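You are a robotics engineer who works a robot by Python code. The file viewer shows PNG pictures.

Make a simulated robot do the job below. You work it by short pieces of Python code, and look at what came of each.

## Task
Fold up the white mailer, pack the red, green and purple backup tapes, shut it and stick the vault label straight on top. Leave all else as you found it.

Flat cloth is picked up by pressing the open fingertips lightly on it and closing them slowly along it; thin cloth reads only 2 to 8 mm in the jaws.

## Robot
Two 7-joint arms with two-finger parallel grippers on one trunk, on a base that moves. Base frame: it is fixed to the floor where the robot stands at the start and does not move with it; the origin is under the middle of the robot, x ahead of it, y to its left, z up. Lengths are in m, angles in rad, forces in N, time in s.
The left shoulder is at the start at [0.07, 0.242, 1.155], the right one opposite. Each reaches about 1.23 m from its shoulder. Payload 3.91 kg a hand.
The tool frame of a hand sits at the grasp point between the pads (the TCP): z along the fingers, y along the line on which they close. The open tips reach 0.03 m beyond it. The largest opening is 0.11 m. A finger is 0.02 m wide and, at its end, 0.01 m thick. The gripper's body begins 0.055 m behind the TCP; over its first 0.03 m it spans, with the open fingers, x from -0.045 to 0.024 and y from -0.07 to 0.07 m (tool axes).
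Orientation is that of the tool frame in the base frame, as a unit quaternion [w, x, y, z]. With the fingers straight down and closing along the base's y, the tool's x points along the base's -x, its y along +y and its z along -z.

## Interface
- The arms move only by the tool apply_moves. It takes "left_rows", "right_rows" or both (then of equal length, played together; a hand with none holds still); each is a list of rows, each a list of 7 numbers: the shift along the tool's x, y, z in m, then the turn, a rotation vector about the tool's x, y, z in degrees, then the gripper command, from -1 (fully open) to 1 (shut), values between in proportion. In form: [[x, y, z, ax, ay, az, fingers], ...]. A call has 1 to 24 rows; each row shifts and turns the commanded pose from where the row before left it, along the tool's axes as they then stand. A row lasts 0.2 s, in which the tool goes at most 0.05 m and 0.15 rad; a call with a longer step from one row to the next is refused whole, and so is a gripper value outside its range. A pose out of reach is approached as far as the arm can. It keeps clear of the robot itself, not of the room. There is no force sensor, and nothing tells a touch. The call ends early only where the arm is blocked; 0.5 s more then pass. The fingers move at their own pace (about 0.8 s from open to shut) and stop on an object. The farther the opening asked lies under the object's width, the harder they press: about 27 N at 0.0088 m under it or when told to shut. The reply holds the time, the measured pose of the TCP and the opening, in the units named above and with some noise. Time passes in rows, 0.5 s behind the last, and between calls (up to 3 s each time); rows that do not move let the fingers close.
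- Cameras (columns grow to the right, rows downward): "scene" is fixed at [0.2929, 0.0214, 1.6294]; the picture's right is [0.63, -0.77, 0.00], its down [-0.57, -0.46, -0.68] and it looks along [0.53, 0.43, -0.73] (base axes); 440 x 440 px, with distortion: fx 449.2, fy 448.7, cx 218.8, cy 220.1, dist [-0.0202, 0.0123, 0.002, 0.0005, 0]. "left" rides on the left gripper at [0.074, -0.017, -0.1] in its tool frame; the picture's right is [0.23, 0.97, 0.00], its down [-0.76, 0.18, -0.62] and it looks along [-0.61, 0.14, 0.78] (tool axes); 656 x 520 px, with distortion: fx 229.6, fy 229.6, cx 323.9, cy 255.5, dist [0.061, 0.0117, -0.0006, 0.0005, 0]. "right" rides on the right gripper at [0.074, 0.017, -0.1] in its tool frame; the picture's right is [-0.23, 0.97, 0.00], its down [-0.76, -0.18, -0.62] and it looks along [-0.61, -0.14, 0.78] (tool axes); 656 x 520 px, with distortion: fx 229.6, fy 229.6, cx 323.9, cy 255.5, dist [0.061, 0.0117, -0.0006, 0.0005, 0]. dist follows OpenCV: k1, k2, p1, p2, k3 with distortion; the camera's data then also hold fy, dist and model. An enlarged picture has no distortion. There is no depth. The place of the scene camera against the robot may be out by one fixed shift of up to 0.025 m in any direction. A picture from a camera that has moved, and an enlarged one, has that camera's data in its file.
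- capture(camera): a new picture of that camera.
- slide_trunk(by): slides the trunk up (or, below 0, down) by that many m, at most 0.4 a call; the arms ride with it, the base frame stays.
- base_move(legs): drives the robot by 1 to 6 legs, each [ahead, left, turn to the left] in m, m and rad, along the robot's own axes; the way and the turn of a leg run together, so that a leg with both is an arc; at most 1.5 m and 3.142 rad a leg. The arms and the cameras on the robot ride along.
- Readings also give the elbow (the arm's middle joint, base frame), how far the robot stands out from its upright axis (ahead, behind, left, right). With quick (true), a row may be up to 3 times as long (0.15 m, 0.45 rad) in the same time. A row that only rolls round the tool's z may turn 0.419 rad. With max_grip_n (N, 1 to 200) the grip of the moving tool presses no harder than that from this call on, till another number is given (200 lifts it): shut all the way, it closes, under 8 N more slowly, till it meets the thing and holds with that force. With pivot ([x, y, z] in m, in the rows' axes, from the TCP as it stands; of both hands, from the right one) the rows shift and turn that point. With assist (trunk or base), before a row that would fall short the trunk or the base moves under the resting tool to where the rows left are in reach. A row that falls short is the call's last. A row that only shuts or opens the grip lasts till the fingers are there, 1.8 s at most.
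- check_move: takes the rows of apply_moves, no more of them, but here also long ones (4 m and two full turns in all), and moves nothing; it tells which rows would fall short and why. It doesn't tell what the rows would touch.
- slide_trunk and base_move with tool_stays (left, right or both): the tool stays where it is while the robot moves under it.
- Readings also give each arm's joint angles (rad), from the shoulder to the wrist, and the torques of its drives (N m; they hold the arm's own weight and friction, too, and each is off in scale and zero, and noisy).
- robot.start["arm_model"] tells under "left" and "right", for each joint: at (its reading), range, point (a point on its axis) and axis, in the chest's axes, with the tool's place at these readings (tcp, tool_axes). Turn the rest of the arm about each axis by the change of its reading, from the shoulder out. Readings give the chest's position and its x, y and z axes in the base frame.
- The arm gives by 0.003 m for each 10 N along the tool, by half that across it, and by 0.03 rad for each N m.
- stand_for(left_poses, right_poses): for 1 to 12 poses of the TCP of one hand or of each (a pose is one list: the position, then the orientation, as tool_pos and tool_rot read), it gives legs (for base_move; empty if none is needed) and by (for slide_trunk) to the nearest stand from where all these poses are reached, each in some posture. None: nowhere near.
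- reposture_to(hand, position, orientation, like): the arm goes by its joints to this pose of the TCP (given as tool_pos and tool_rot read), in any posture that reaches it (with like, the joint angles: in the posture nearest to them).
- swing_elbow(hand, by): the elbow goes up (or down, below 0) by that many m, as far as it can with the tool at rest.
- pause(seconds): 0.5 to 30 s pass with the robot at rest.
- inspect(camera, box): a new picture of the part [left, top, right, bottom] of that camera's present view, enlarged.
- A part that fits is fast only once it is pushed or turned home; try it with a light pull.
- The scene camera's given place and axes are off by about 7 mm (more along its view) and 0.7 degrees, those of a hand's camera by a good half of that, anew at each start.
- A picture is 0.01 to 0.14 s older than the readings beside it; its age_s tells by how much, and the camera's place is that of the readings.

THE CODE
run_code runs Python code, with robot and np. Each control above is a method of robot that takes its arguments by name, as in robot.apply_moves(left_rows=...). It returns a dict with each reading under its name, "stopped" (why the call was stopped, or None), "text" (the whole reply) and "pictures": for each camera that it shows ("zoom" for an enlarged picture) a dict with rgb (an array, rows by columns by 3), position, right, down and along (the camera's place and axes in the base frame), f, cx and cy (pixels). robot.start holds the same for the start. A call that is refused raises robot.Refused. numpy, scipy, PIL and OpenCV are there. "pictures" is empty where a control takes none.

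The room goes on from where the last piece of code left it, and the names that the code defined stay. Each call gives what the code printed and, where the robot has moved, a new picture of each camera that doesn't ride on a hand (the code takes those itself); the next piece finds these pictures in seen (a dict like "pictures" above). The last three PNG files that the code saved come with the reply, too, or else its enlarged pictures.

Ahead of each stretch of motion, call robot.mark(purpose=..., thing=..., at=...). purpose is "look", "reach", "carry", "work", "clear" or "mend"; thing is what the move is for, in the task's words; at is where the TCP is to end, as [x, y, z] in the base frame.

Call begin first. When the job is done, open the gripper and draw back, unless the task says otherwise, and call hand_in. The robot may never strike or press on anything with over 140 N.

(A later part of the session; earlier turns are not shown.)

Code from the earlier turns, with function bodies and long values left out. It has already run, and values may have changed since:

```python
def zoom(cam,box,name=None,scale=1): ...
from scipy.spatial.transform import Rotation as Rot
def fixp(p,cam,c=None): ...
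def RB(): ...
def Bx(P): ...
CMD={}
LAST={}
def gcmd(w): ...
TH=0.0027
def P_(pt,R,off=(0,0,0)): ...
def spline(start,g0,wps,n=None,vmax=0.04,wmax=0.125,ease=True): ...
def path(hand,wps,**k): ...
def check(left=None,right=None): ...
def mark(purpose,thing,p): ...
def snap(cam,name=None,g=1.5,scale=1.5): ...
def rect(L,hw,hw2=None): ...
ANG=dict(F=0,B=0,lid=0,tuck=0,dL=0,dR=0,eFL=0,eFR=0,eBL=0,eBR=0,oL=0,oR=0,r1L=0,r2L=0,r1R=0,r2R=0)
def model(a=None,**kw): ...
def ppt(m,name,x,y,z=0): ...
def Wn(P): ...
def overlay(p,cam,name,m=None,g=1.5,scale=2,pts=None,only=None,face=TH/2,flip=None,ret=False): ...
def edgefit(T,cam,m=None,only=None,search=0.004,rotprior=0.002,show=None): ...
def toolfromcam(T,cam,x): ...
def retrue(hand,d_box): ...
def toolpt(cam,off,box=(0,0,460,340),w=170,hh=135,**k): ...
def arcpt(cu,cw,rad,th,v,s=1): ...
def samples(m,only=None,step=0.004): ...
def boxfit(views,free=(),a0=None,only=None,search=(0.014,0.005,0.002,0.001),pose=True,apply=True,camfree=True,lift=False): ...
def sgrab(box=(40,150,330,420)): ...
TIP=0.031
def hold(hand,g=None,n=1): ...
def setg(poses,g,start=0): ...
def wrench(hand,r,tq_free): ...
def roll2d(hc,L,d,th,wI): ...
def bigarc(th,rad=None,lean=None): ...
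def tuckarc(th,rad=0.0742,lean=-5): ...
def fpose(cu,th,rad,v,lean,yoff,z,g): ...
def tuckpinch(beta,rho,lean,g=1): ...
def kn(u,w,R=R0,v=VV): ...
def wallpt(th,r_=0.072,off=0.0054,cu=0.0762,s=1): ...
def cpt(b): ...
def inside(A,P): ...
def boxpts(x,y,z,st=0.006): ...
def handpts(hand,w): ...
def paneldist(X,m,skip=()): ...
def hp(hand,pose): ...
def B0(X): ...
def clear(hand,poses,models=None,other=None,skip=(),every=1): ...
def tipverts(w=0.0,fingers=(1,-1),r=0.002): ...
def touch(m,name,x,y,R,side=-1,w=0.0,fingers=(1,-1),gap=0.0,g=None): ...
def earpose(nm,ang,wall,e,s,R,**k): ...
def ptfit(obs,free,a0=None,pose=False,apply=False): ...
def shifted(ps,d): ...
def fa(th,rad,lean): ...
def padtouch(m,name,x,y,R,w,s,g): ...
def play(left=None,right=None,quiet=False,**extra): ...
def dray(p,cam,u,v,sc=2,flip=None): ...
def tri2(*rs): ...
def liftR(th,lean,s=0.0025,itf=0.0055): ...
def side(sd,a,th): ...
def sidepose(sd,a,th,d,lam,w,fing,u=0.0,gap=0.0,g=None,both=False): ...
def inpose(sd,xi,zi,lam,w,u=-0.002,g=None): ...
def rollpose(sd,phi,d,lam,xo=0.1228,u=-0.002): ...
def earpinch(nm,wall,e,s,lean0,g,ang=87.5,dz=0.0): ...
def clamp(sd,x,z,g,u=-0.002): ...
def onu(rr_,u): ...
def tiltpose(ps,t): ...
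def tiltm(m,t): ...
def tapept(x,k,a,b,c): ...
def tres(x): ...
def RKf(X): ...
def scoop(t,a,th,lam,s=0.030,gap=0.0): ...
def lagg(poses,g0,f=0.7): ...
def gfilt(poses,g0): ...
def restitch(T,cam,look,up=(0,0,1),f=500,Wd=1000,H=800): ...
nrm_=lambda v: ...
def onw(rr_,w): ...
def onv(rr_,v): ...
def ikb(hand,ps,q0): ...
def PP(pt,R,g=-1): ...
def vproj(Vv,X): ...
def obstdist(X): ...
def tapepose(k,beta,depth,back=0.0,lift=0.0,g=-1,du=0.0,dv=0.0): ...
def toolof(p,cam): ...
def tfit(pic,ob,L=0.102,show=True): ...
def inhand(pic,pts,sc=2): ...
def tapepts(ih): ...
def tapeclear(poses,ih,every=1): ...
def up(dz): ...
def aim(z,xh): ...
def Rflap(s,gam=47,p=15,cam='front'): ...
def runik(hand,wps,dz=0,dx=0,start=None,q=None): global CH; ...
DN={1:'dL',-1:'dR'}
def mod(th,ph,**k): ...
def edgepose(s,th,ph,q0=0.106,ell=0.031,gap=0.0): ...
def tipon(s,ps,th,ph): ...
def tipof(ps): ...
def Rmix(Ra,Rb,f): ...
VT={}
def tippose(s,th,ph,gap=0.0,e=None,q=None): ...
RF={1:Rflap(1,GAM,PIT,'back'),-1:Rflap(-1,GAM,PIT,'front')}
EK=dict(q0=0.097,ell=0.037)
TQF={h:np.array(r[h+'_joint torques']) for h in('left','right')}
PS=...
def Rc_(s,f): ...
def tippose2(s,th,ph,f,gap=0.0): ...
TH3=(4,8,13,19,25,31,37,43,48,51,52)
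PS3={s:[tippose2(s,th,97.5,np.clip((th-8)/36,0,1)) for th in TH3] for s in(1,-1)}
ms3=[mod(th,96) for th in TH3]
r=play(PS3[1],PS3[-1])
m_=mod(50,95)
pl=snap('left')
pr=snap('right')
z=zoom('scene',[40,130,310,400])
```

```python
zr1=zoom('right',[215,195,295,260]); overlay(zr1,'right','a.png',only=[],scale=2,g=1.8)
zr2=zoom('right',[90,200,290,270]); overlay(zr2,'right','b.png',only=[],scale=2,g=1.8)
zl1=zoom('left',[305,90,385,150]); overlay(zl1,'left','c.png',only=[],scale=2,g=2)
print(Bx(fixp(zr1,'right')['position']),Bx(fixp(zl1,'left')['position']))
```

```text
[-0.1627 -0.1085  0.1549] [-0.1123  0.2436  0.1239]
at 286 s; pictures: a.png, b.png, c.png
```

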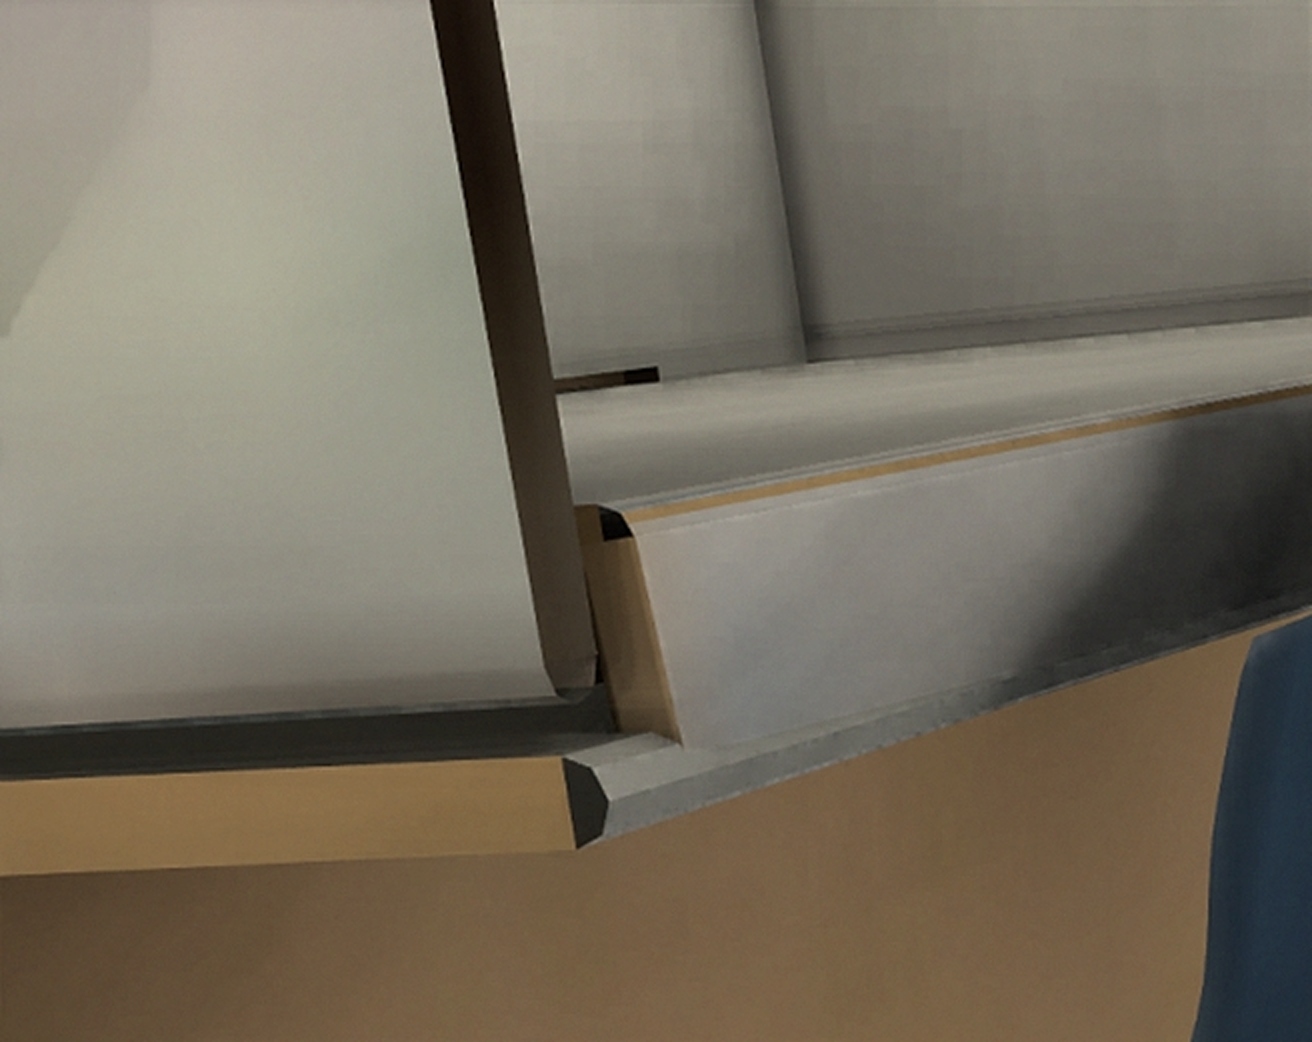

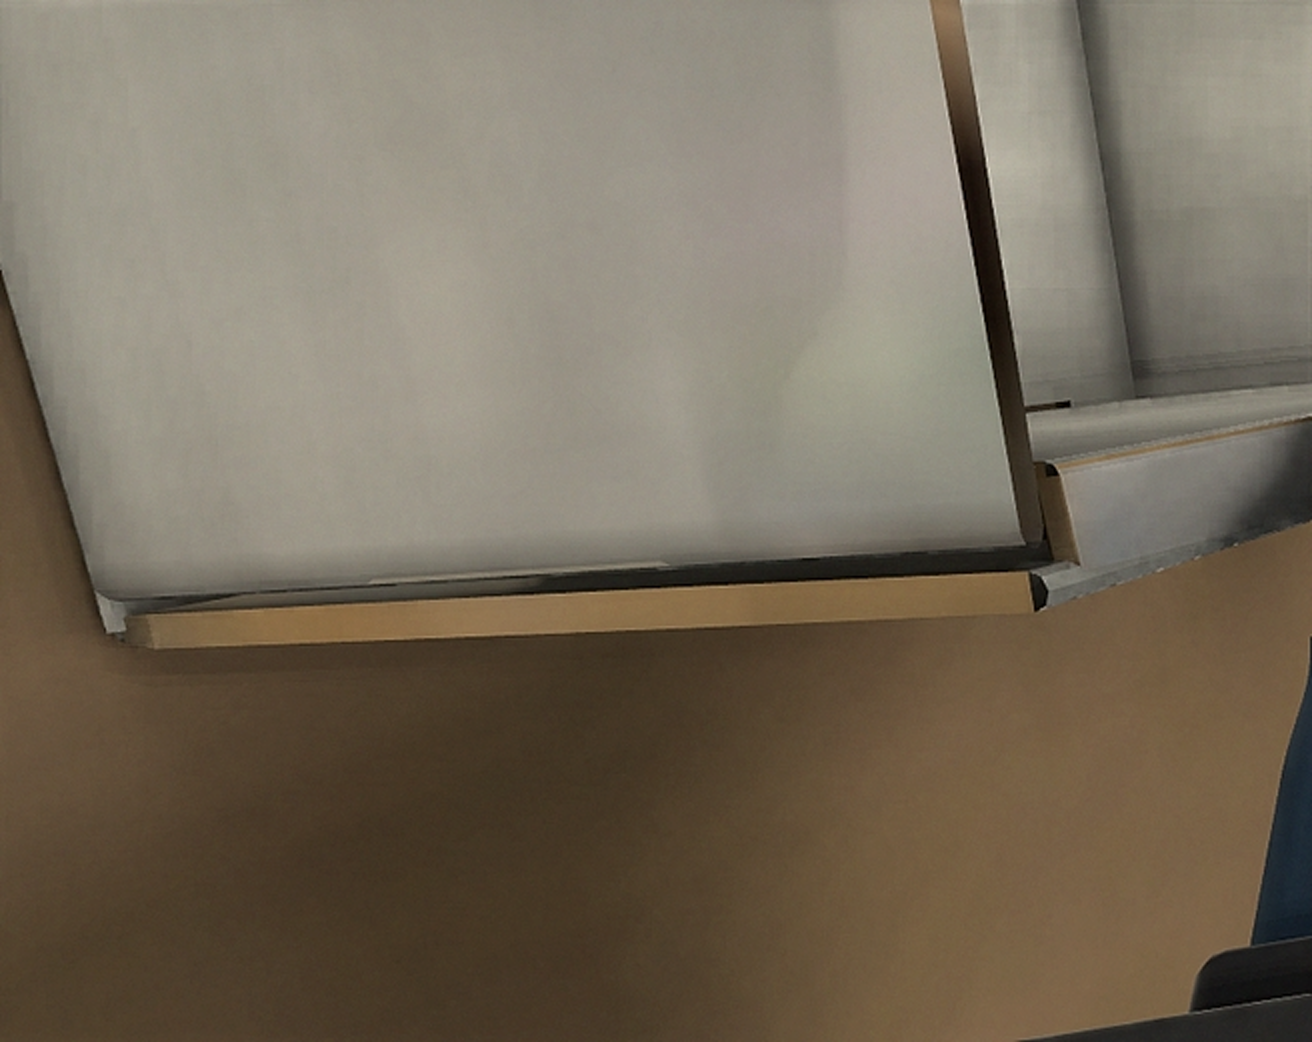

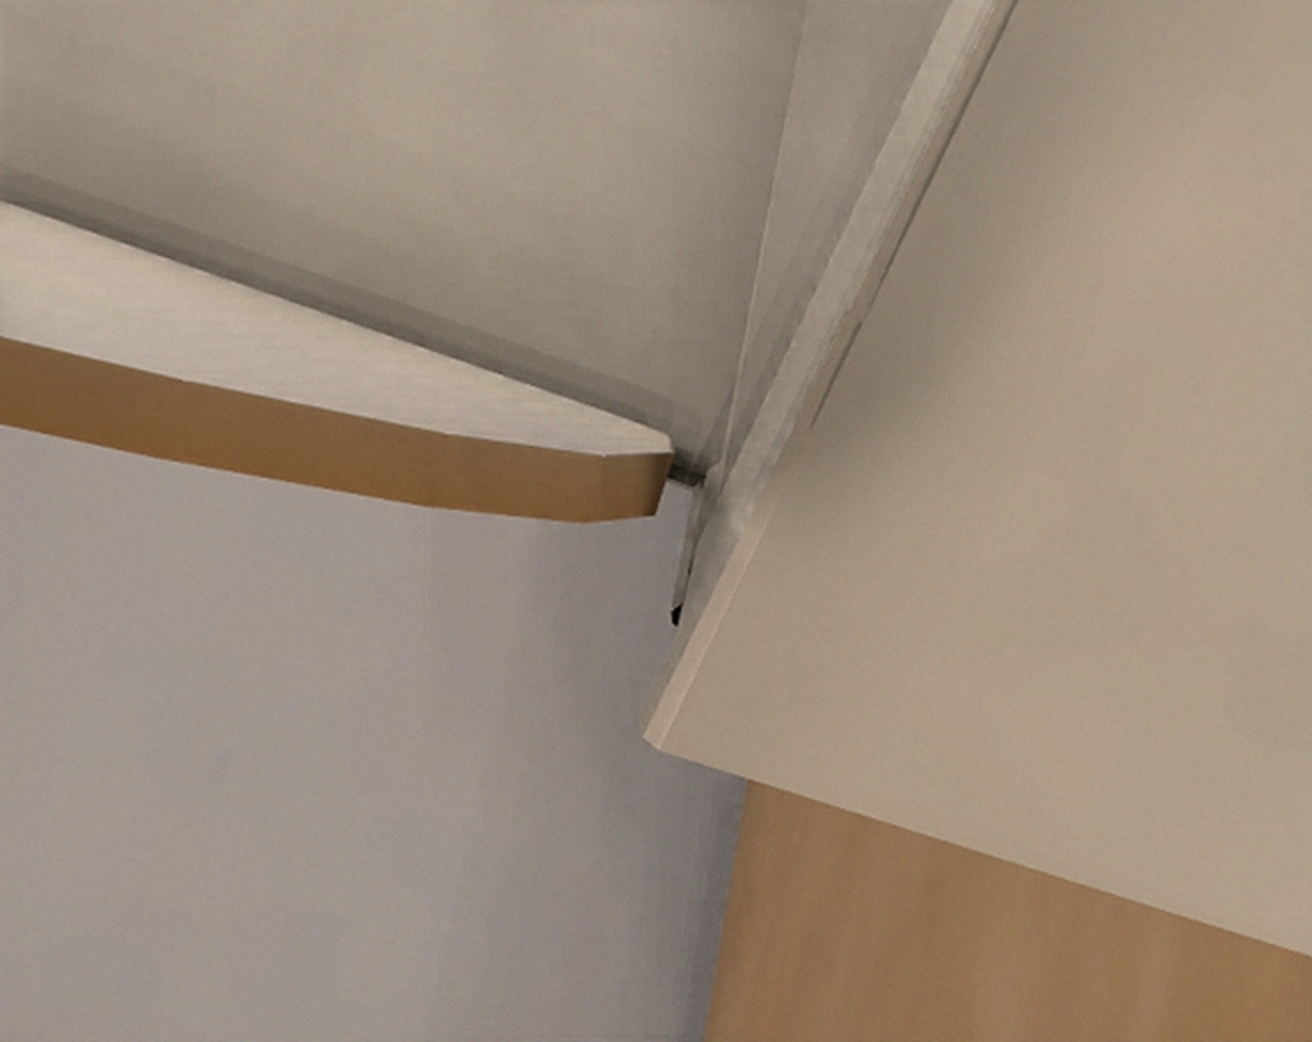

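```python
for nm,px,u_ in(('F edge top',(548,695),-0.0775),('outer wall inner top',(565,757),-0.0775),('outer wall outer top',(577,850),-0.0775),('inner wall inner top front',(578,505),-0.0733),('rim top inner',(634,530),-0.0733),('rim top outer',(682,745),-0.0733)):
    print(nm,np.round(onu(dray(zr1,'right',*px),u_),4))
print('inner foot back',onw(dray(zr1,'right',807,361),0.0027),'slot',onw(dray(zr1,'right',657,367),0.0027),onw(dray(zr1,'right',659,381),0.0027))
for px in((900,465),(1300,385)): print('rim inner edge',onw(dray(zr1,'right',*px),0.0912))
for nm,px in(('F edge bottom',(108,600)),('outer bottom in',(128,617)),('outer bottom out',(153,649))): print(nm,onu(dray(zr2,'right',*px),-0.0775))
zr3=zoom('right',[320,165,540,285]); overlay(zr3,'right','a.png',only=[],scale=2,g=1.8)
zr4=zoom('right',[290,185,360,240]); overlay(zr4,'right','b.png',only=[],scale=2,g=1.8)
zs=zoom('scene',[195,260,245,310]); overlay(zs,'scene','c.png',only=[],scale=2,g=1.8)
```

```text
F edge top [-0.0775 -0.1181  0.091 ]
outer wall inner top [-0.0775 -0.1198  0.0912]
outer wall outer top [-0.0775 -0.1224  0.0911]
inner wall inner top front [-0.0733 -0.1132  0.0899]
rim top inner [-0.0733 -0.1141  0.0916]
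rim top outer [-0.0733 -0.1202  0.092 ]
inner foot back [ 0.0763 -0.1121  0.0027] slot [ 0.0577 -0.1113  0.0027] [ 0.0577 -0.1122  0.0027]
rim inner edge [-0.0582 -0.1136  0.0912]
rim inner edge [-0.0279 -0.1133  0.0912]
F edge bottom [-0.0775 -0.118   0.0039]
outer bottom in [-0.0775 -0.1194  0.0057]
outer bottom out [-0.0775 -0.1221  0.0076]
at 286 s; pictures: a.png, b.png, c.png
```

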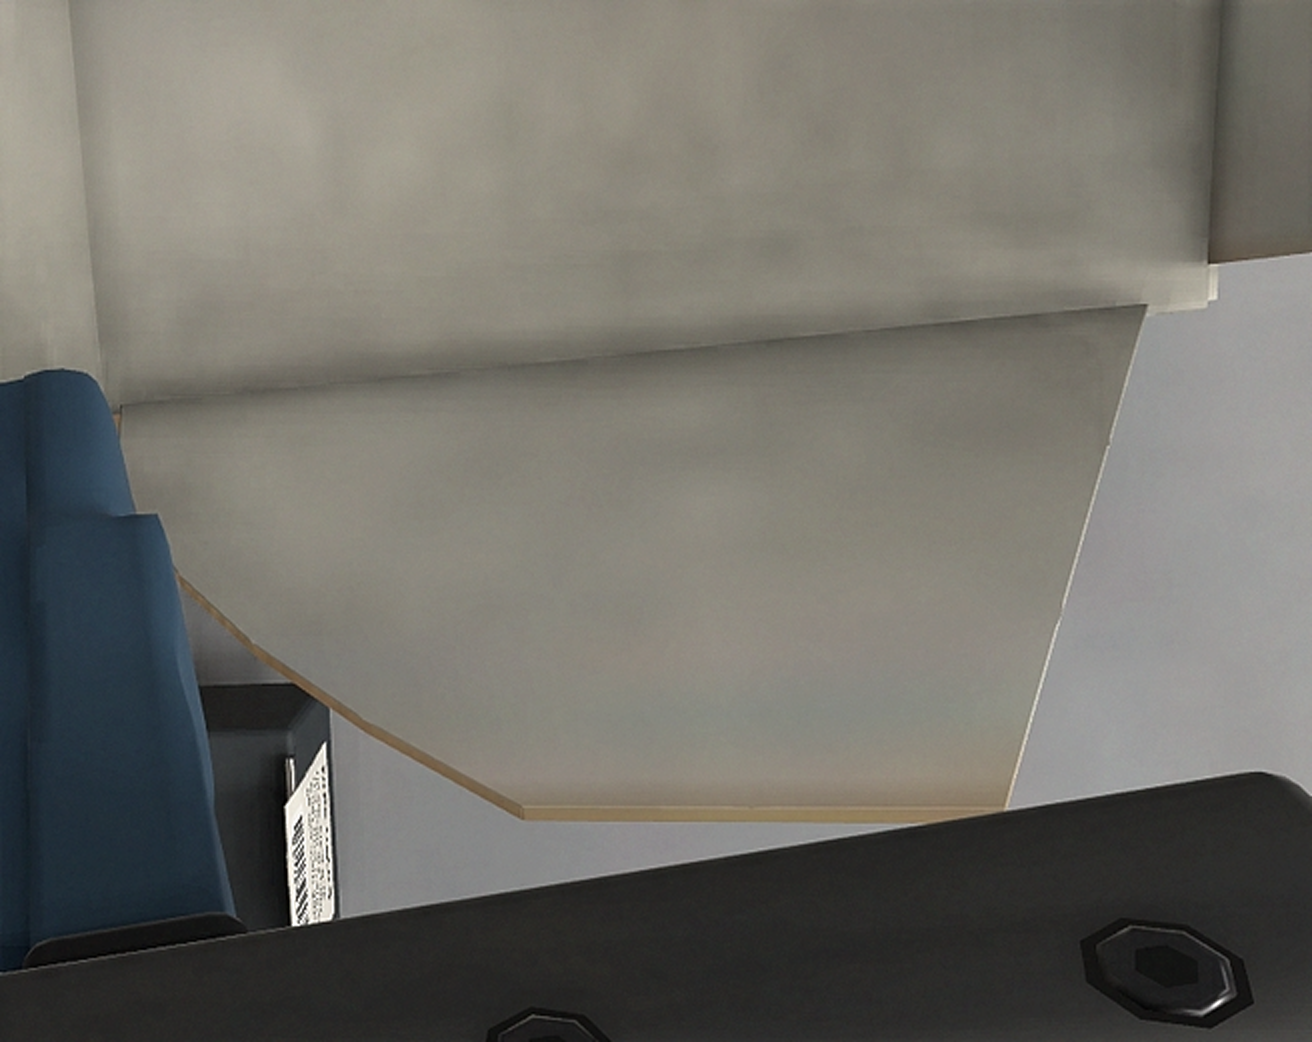

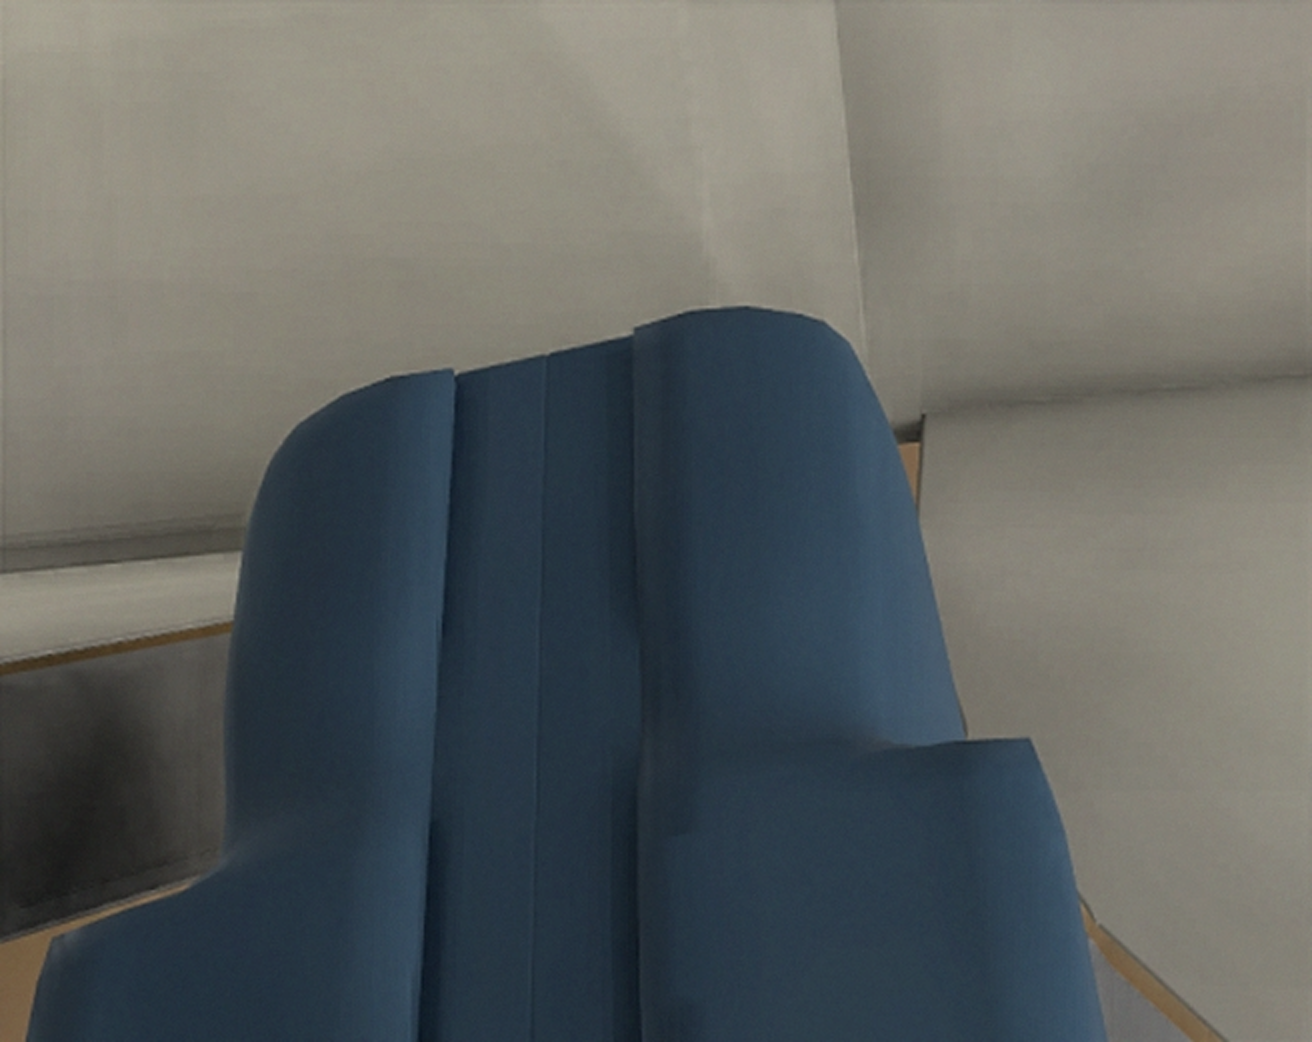

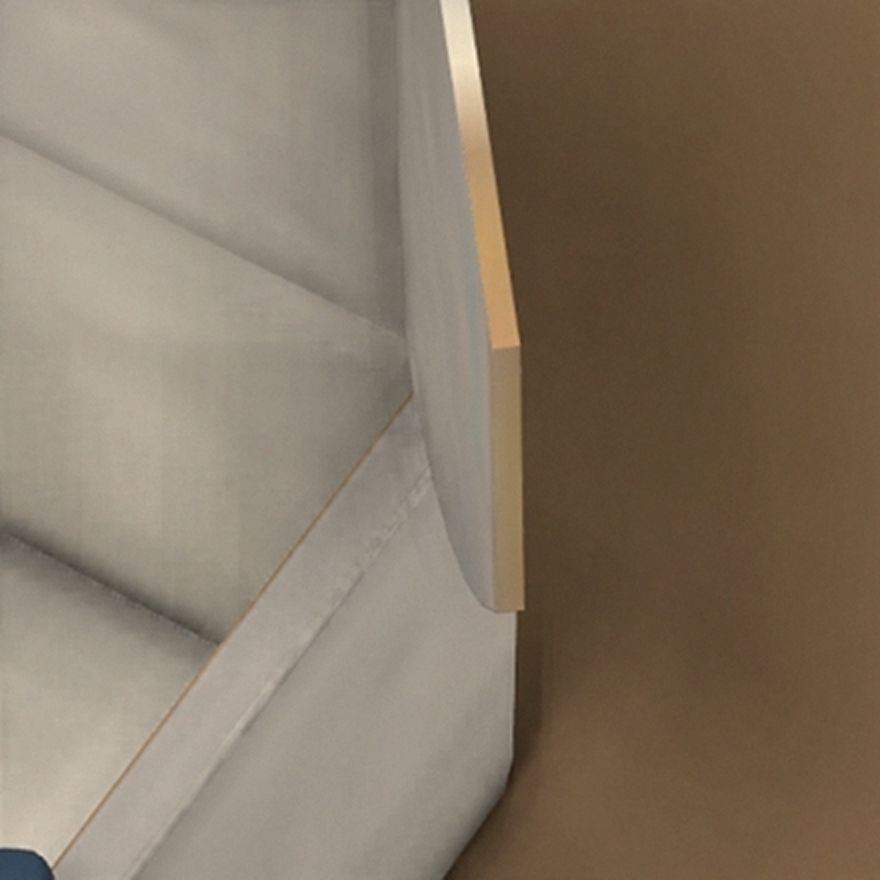

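```python
print('crease inner low',onu(dray(zr4,'right',925,415),0.0748),'lid edge',onu(dray(zr4,'right',915,440),0.0755))
print('crease top',onu(dray(zr3,'right',1146,304),0.070),'lid edge top',onu(dray(zr3,'right',1205,309),0.071),'tuck side',onu(dray(zr3,'right',1213,263),0.069))
for px in((0,662),(230,625)): print('rim inner edge',onw(dray(zr4,'right',*px),0.0912))
print('inner wall back edge',onu(dray(zr4,'right',240,552),0.073),onu(dray(zr4,'right',0,573),0.073))
print('rim in scene',onw(dray(zs,'scene',410,393),0.0915),onw(dray(zs,'scene',55,868),0.0915))
zl2=zoom('left',[230,150,400,300]); overlay(zl2,'left','a.png',only=[],scale=2,g=2)
T=sgrab((60,150,280,380))
boxfit([('scene',T)],free=('lid','F','tuck','dL','dR'),a0=dict(ANG,B=90,lid=2,dL=50,dR=50,tuck=50),only=['base','F','lid','dL','dR','oR','oL','tuck'],search=(0.006,0.002,0.001))
z=zoom('scene',[60,160,260,360]); overlay(z,'scene','c.png',only=['F','B','dL','dR','rR','rL','lid','tuck'])
```

```text
crease inner low [ 0.0748 -0.1085  0.0939] lid edge [ 0.0755 -0.1098  0.0931]
crease top [ 0.07   -0.1085  0.2339] lid edge top [ 0.071  -0.1099  0.2407] tuck side [ 0.069  -0.1043  0.2405]
rim inner edge [-0.0361 -0.1133  0.0912]
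rim inner edge [-0.0175 -0.1134  0.0912]
inner wall back edge [ 0.073  -0.1124  0.0527] [ 0.073  -0.1123  0.0371]
rim in scene [ 0.0671 -0.1133  0.0915] [-0.0075 -0.1137  0.0915]
shift mm [0.1 0.1] yaw 0.07 {'lid': np.float64(2.5), 'F': np.float64(89.6), 'tuck': np.float64(48.6), 'dL': np.float64(50.8), 'dR': np.float64(50.0)} cams [-0. -0. -0.] med 0.14 {'F': 105, 'base': 38, 'dL': 35, 'lid': 3, 'oL': 20, 'oR': 21, 'tuck': 101}
at 286 s; pictures: a.png, c.png
```

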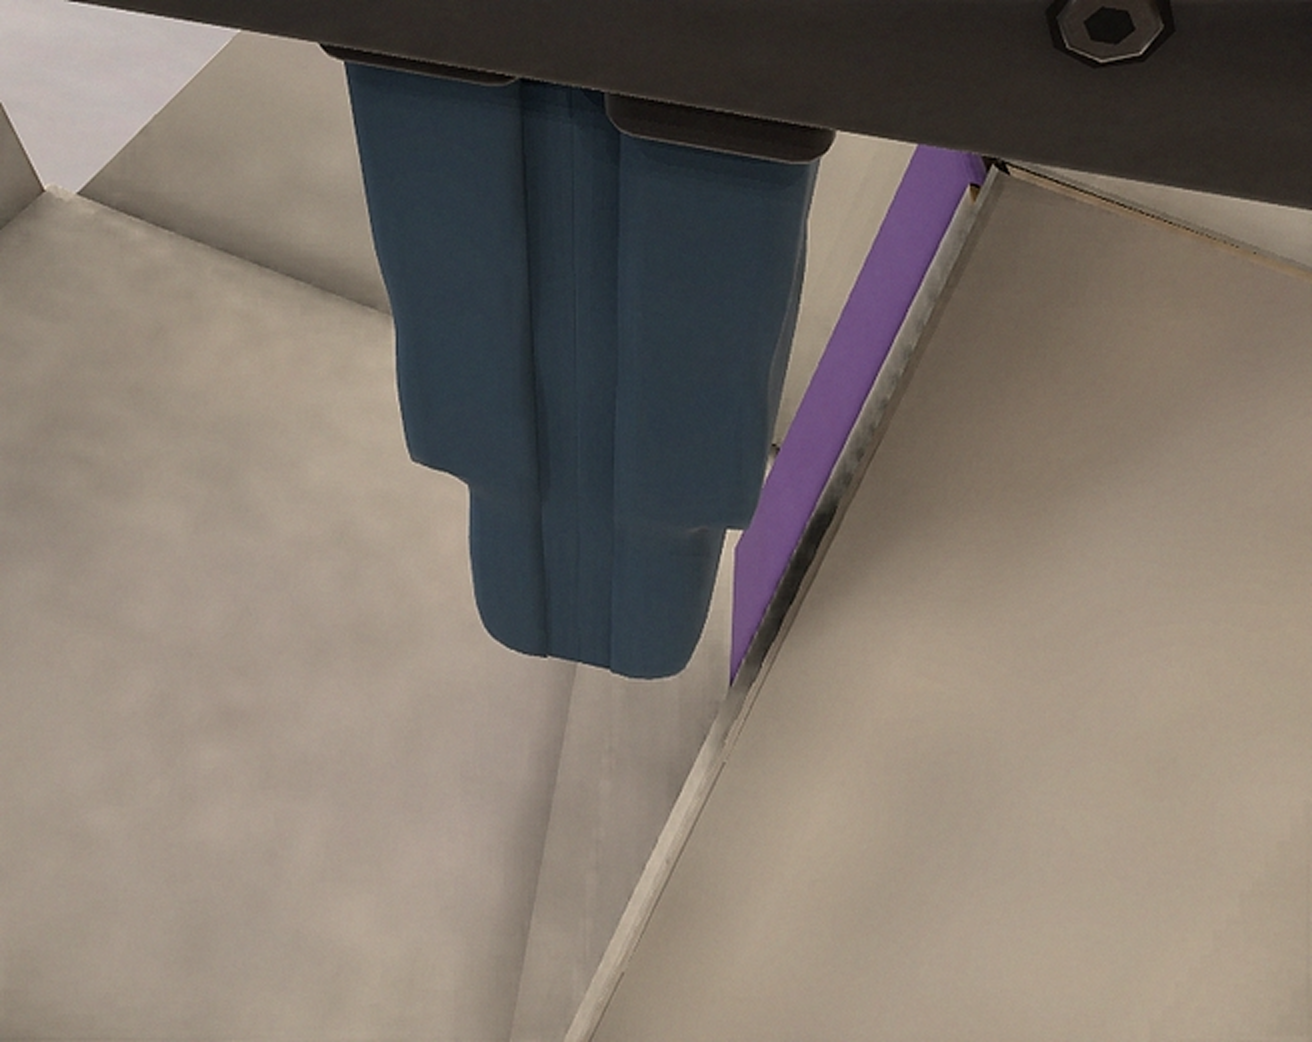

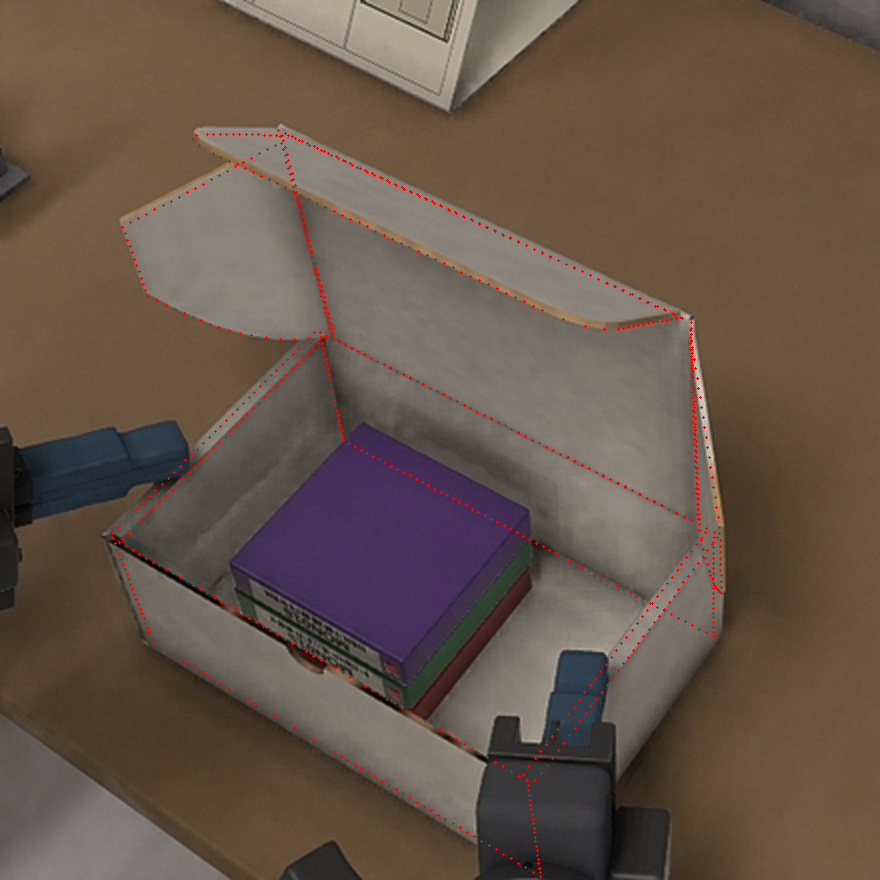

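```python
print('left rim in scene',[onw(dray(z,'scene',*px),0.0915) for px in((300,357),(200,452))])
def lidframe(th):
    t=np.radians(th); return np.array((-np.sin(t),0,np.cos(t))),np.array((-np.cos(t),0,-np.sin(t))),np.array((0,1.,0))
WV=0.056; gV=gcmd(WV)
def Rv(th,p,psi=45,cam=-1):
    d,n,v=lidframe(th); ps,pp=np.radians(psi),np.radians(p); b=n*np.cos(ps)-v*np.sin(ps)
    return aim(np.cos(pp)*b-np.sin(pp)*d,cam*(np.sin(pp)*b+np.cos(pp)*d))
def vverts(w,f,r=0.0015): return np.array([(x,f*y,TIP-r) for x in(-.01+r,.01-r) for y in(w/2+r,w/2+.01-r)]),r
def vpose(th,ph,p,e1=0.0385,q1=0.113,gap=0.0,cam=-1,w=WV,psi=45):
    R=Rv(th,p,psi,cam); d,n,v=lidframe(th); f1=1 if R[:,1]@v>0 else -1
    c=np.array((cam*0.0085,f1*(w/2+0.0015),TIP-0.0015)); m=mod(th,ph)
    return (*P_(ppt(m,'dL',e1,-q1,-TH/2-0.0015-gap),R,c),gcmd(w))
def vgaps(ps,th,ph,w=WV):
    m=mod(th,ph); out=[]
    for f in(1,-1):
        V,r_=vverts(w,f); X=Bx(V@ps[1].T+ps[0])
        for k in('dL','lid'):
            L=(X-m[k][0][:3,3])@m[k][0][:3,:3]; i=np.argmax(L[:,2])
            if inside(np.array(m[k][1]),L[i:i+1,:2])[0] and L[i,2]<0.01: out.append((f,k,*np.round([L[i,0],L[i,1],-L[i,2]-TH/2-r_],4).tolist()))
    return out
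r=LAST['r']; CH=np.array(r['chest position']); CA=np.array(r['chest axes']).T; CH0=CH.copy()
for cam in(-1,1):
    a=vpose(2,50,40,gap=0.01,cam=cam); print('cam',cam,'rot',np.degrees(Rot.from_matrix(CMD['left'][1].T@a[1]).magnitude()),tipof(a))
    runik('left',[a,vpose(2,94,40,cam=cam),vpose(50,94,8,cam=cam),PP((-0.04,0.07,0.1),Rv(90,5,5,cam),1)])
for th,ph,p in((2,50,40),(2,70,40),(2,85,40),(2,94,40),(25,94,25),(50,94,8)): print(th,ph,vgaps(vpose(th,ph,p),th,ph))
```

```text
left rim in scene [array([0.0556, 0.1143, 0.0915]), array([-0.0165,  0.1164,  0.0915])]
cam -1 rot 94.42702188984538 [0.0752 0.1264 0.1958]
   left [0.09 0.14 0.22] err 0 margin 0.33 [ 0.82  0.82 -1.17  1.71  1.92 -1.42 -1.61] [-0.15  0.6   0.41]
   left [0.07 0.11 0.22] err 0 margin 0.6 [ 0.81  0.79 -1.18  1.75  1.89 -1.39 -1.55] [-0.15  0.59  0.4 ]
   left [-0.    0.11  0.16] err 0 margin 0.59 [ 0.43  0.82 -0.9   1.92  1.69 -1.2  -2.08] [-0.27  0.62  0.33]
   left [-0.04  0.07  0.13] err 0 margin 0.37 [ 0.89  0.76 -1.59  2.15  0.81 -1.35 -1.63] [-0.13  0.58  0.41]
cam 1 rot 163.70675588909054 [0.0752 0.1264 0.1958]
   left [0.09 0.14 0.22] err 0.2646 margin 0.0 [ 1.9   0.42 -2.57  1.75 -2.86 -0.87  0.6 ] [0.02 0.42 0.8 ]
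   left [0.07 0.11 0.22] err 0.2484 margin 0.0 [ 1.89  0.38 -2.57  1.78 -2.86 -0.81  0.61] [0.03 0.4  0.8 ]
   left [-0.    0.11  0.16] err 0.2268 margin 0.0 [ 1.73  0.57 -2.57  1.93 -2.86 -0.47 -0.14] [0.01 0.5  0.72]
   left [-0.04  0.07  0.13] err 0.2635 margin 0.0 [ 1.01  0.75 -1.72  2.15 -2.31  1.28 -1.57] [-0.1   0.57  0.44]
2 50 [(1, 'lid', 0.113, 0.0948, 0.0112), (-1, 'dL', 0.0385, -0.113, 0.0)]
2 70 [(1, 'lid', 0.113, 0.0837, 0.0037), (-1, 'dL', 0.0385, -0.113, 0.0)]
2 85 [(1, 'lid', 0.113, 0.0741, 0.0008), (-1, 'dL', 0.0385, -0.113, 0.0)]
2 94 [(1, 'lid', 0.113, 0.068, 0.0003), (-1, 'dL', 0.0385, -0.113, 0.0)]
25 94 [(1, 'lid', 0.113, 0.068, 0.0003), (-1, 'dL', 0.0385, -0.113, -0.0)]
50 94 [(1, 'lid', 0.113, 0.068, 0.0003), (-1, 'dL', 0.0385, -0.113, 0.0)]
at 286 s; pictures: none, as the robot has not moved
```

```python
TH0=2.3; PH0=50.5
preL=vpose(TH0,PH0,40,gap=0.009); preR=edgepose(-1,TH0,PH0,gap=0.009,**EK)
Ra=RB().T@CMD['left'][1]; Rt=RB().T@preL[1]; Rb=RB().T@CMD['right'][1]
print(tipof(preL),tipof(preR))
left=path('left',[PP((-0.02,0.175,0.14),Rmix(Ra,Rt,0.2),1),PP((0.03,0.20,0.185),Rmix(Ra,Rt,0.55),0.5),PP((0.082,0.165,0.205),Rmix(Ra,Rt,0.9),gV),preL],vmax=0.04,wmax=0.125)
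left=[(p,R,1 if i<len(left)//2-1 else gV) for i,(p,R,g) in enumerate(left)]
right=spline(CMD['right'],1,[PP((-0.02,-0.16,0.135),Rmix(Rb,RF[-1],0.3),1),PP((0.01,-0.182,0.168),Rmix(Rb,RF[-1],0.7),1),preR],n=len(left))
m0=mod(TH0,PH0); print(len(left)); clear('left',left,m0,other=right); clear('right',right,m0,other=left,every=2)
PHS=(PH0,57,65,73,80,87,92,95,96)
FL=[vpose(2,ph,40) for ph in PHS]; FR=[edgepose(-1,2,ph,**EK) if ph<79 else tippose(-1,2,ph) for ph in PHS]
TH3=(4,8,13,19,25,31,37,43,47,49,50)
SL=[vpose(th,96,40-0.66*(th-2)) for th in TH3]; SR=[tippose2(-1,th,96,np.clip((th-8)/36,0,1)) for th in TH3]
ms=[mod(2,ph) for ph in PHS]+[mod(th,95) for th in TH3]
clear('left',FL+SL,ms,other=FR+SR,every=2); clear('right',FR+SR,ms,other=FL+SL,every=2)
check(left+FL+SL,right+FR+SR)
```

```text
[0.0737 0.1254 0.1958] [ 0.052  -0.1732  0.1796]
16
0 [-0.05   0.136  0.12 ] low 69 other 214 tape0 190 |  f+:rL19 f-:rL10
1 [-0.047  0.156  0.131] low 84 other 244 tape0 170 | 
2 [-0.043  0.18   0.145] low 104 other 279 tape0 150 | 
3 [-0.04   0.195  0.157] low 123 other 303 tape0 137 | 
4 [-0.032  0.205  0.17 ] low 142 other 320 tape0 127 | 
5 [-0.019  0.213  0.182] low 153 other 334 tape0 119 | 
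6 [-0.002  0.218  0.193] low 162 other 346 tape0 117 | 
7 [0.014 0.221 0.203] low 154 other 348 tape0 122 | 
8 [0.029 0.22  0.209] low 162 other 351 tape0 129 | 
9 [0.046 0.216 0.215] low 169 other 350 tape0 135 | 
10 [0.064 0.209 0.22 ] low 177 other 345 tape0 142 | 
11 [0.081 0.2   0.224] low 184 other 336 tape0 149 | 
12 [0.091 0.19  0.227] low 190 other 323 tape0 157 | 
13 [0.093 0.176 0.226] low 192 other 303 tape0 166 | 
14 [0.091 0.151 0.219] low 188 other 272 card 171 |  f+:lid18 f-:dL16
15 [0.09  0.142 0.216] low 187 other 261 card 166 |  f+:lid16 f-:dL8
0 [-0.052 -0.131  0.117] low 65 other 214 disp 374 |  f+:rR17 f-:rR8
2 [-0.052 -0.149  0.125] low 72 other 279 disp 371 |  f-:rR18
4 [-0.05  -0.166  0.136] low 82 other 320 disp 367 | 
6 [-0.044 -0.177  0.148] low 93 other 346 disp 361 | 
8 [-0.032 -0.187  0.164] low 108 other 351 disp 351 |  f+:dR17 f-:dR19
10 [-0.016 -0.191  0.175] low 117 other 345 disp 338 |  f+:dR11 f-:dR12
12 [ 0.001 -0.188  0.181] low 123 other 323 disp 323 |  f+:dR14 f-:dR14
14 [ 0.019 -0.181  0.184] low 125 other 272 disp 308 |  f+:dR10 f-:dR10
15 [ 0.022 -0.18   0.184] low 125 other 261 disp 306 |  f+:dR9 f-:dR9
0 [0.085 0.135 0.216] low 187 other 245 card 170 |  f+:lid10 f-:dL0
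2 [0.079 0.127 0.216] low 186 other 222 card 175 |  f+:lid4 f-:dL0
4 [0.075 0.118 0.216] low 186 other 194 card 178 |  f+:lid0 f-:dL0
6 [0.074 0.11  0.216] low 186 other 178 card 180 |  f+:lid0 f-:dL0
8 [0.074 0.107 0.216] low 186 other 172 card 180 |  f+:lid0 f-:dL0
10 [0.062 0.108 0.213] low 181 other 172 card 194 |  f+:lid0 f-:dL0
12 [0.04  0.109 0.205] low 168 other 172 tape0 205 |  f+:lid0 f-:dL0
14 [0.02  0.109 0.191] low 150 other 172 tape0 204 |  f+:lid0 f-:dL0
16 [0.003 0.109 0.174] low 130 other 172 tape0 205 |  f+:lid0 f-:dL0
18 [-0.004  0.109  0.165] low 119 other 172 tape0 207 |  f+:lid0 f-:dL0
19 [-0.005  0.109  0.163] low 117 other 172 tape0 207 |  f+:lid0 f-:dL0
0 [ 0.021 -0.171  0.184] low 125 other 245 disp 309 |  f+:dR0 f-:dR1
2 [ 0.01  -0.154  0.184] low 125 other 222 disp 322 |  f+:dR0 f-:dR0
4 [ 0.003 -0.134  0.184] low 124 other 194 disp 333 |  f+:dR0 f-:dR0
6 [ 0.002 -0.125  0.184] low 124 other 178 disp 337 |  f+:dR0 f-:dR0
8 [ 0.002 -0.122  0.184] low 124 other 172 disp 338 |  f+:dR0 f-:dR0
10 [-0.008 -0.122  0.178] low 119 other 172 disp 345 |  f+:dR0 f-:dR0
12 [-0.024 -0.125  0.167] low 109 other 172 disp 356 |  f+:dR0 f-:dR0
14 [-0.037 -0.127  0.151] low 96 other 172 disp 365 |  f+:dR0 f-:dR0
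16 [-0.046 -0.129  0.132] low 80 other 172 disp 371 |  f+:dR0 f-:dR0
18 [-0.05  -0.13   0.121] low 69 other 172 disp 373 |  f+:dR0 f-:dR0
19 [-0.05 -0.13  0.12] low 67 other 172 disp 373 |  f+:dR0 f-:dR0
every row is in reach
at 286 s; pictures: scene
```

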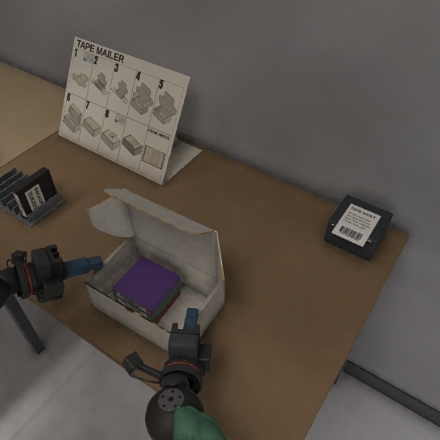

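```python
mark('mend','dust flaps of the white mailer',preL[0])
r=play(left,right); TQF={h:np.array(r[h+'_joint torques']) for h in('left','right')}
pl=snap('left'); overlay(pl,'left','a.png',m=m0,only=['B','rL','oL','lid','dL','tuck'],scale=2)
pr=snap('right'); overlay(pr,'right','b.png',m=m0,only=['F','B','rR','oR','lid','dR','dL','tuck'],scale=1.5)
z=zoom('scene',[40,130,310,400]); overlay(z,'scene','c.png',m=m0,only=['F','B','dL','dR','rR','rL','lid','tuck'])
```

```text
left box [0.0886 0.1437 0.2164] err mm [-1.1  1.5  0.1] rot [-0.1  0.2  0.1] w 0.0554 q [ 0.92  0.86 -1.31  1.76  1.97 -1.33 -1.61] elb [-0.14  0.62  0.44]
right box [ 0.0202 -0.1767  0.1836] err mm [-1.7  2.9 -0.3] rot [-0.1 -0.3 -0. ] w 0.0 q [ 0.26  0.91 -1.14  2.16  2.19  0.88  0.1 ] elb [-0.41 -0.64  0.33]
at 293 s; pictures: scene, a.png, b.png, c.png
```

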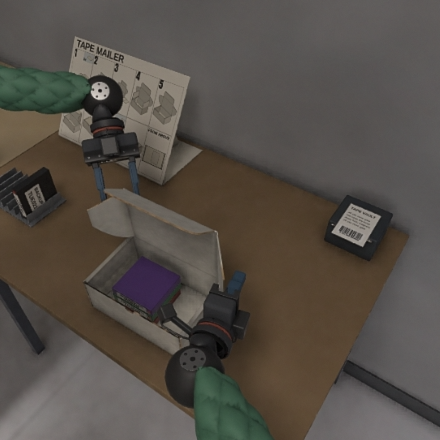

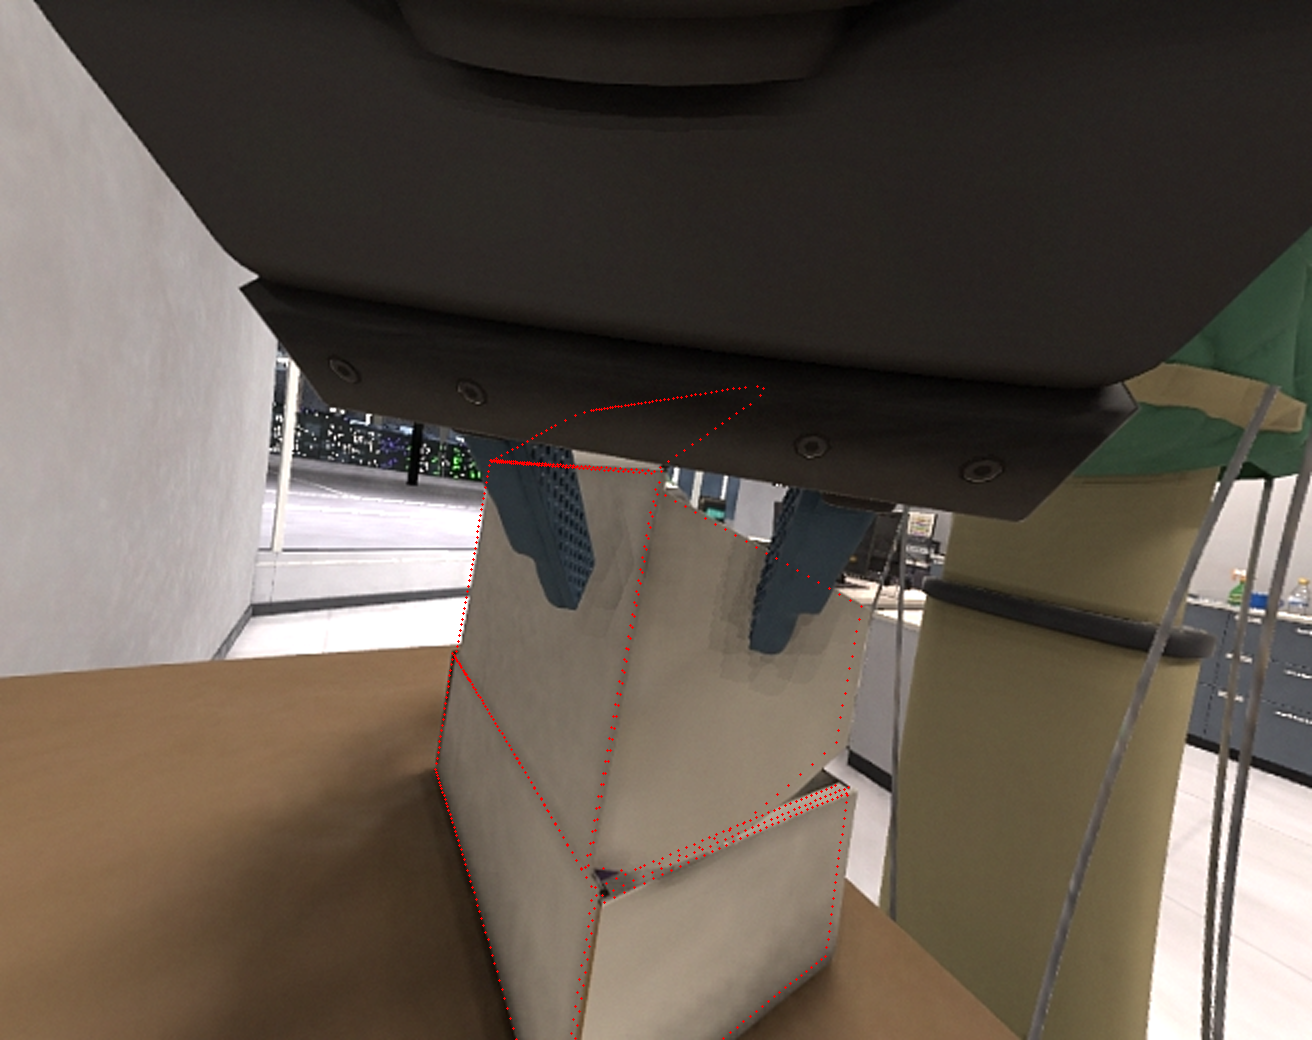

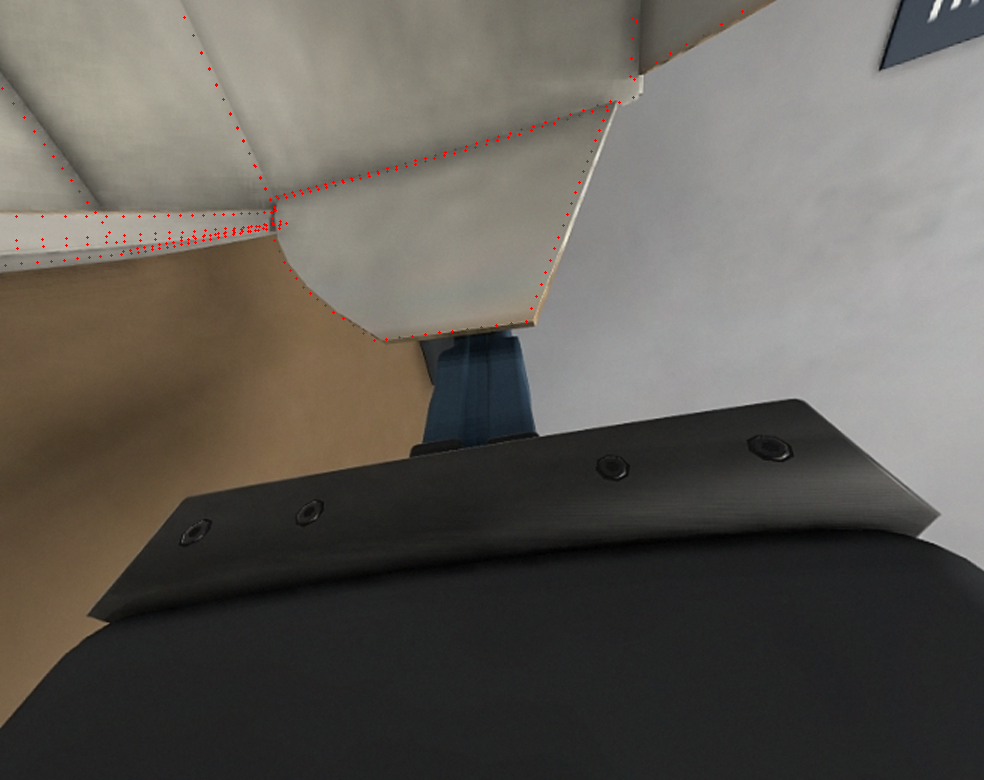

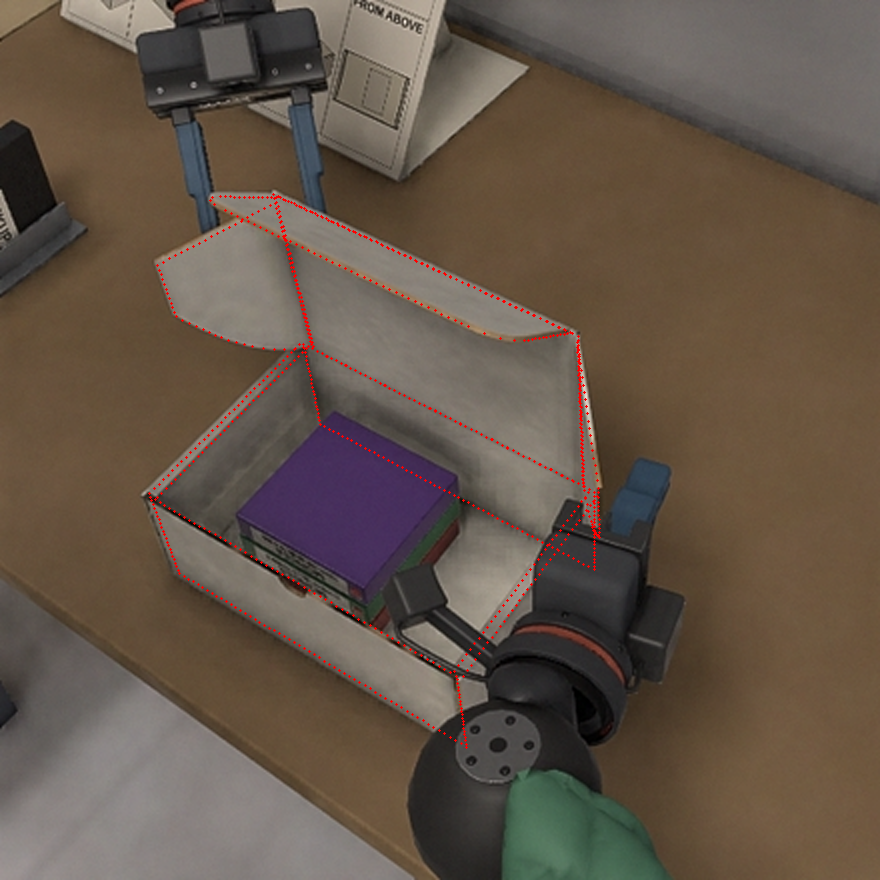

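```python
mark('work','dust flaps of the white mailer',SL[3][0])
THa=(4,8,13,18,21,22)
La=FL+[vpose(th,96,40-0.66*(th-2)) for th in THa]; Ra_=FR+[tippose2(-1,th,96,np.clip((th-8)/36,0,1)) for th in THa]
r=play(La,Ra_); print(wrench('left',r,TQF['left']),wrench('right',r,TQF['right']))
m_=mod(22,95)
pl=snap('left'); overlay(pl,'left','a.png',m=m_,only=['B','rL','oL','lid','dL','tuck'],scale=2)
pr=snap('right'); overlay(pr,'right','b.png',m=m_,only=['F','B','rR','oR','lid','dR','dL','tuck'],scale=2)
z=zoom('scene',[40,130,310,400]); overlay(z,'scene','c.png',m=m_,only=['F','B','dL','dR','rR','rL','lid','tuck'])
```

```text
left box [0.0347 0.1106 0.201 ] err mm [-0.4  1.7 -0.7] rot [-0.   0.4  0.4] w 0.0559 q [ 0.82  0.89 -1.28  1.9   1.88 -1.13 -1.73] elb [-0.17  0.64  0.42]
right box [-0.0272 -0.125   0.1608] err mm [ 0.1  0.3 -2.1] rot [ 0.1 -0.3 -0.1] w 0.0 q [ 0.24  0.88 -1.22  2.18  2.17  0.85  0.05] elb [-0.42 -0.63  0.3 ]
[2.7 3.9 3. ] [ 4.4 -0.4 -0.1]
at 297 s; pictures: scene, a.png, b.png, c.png
```

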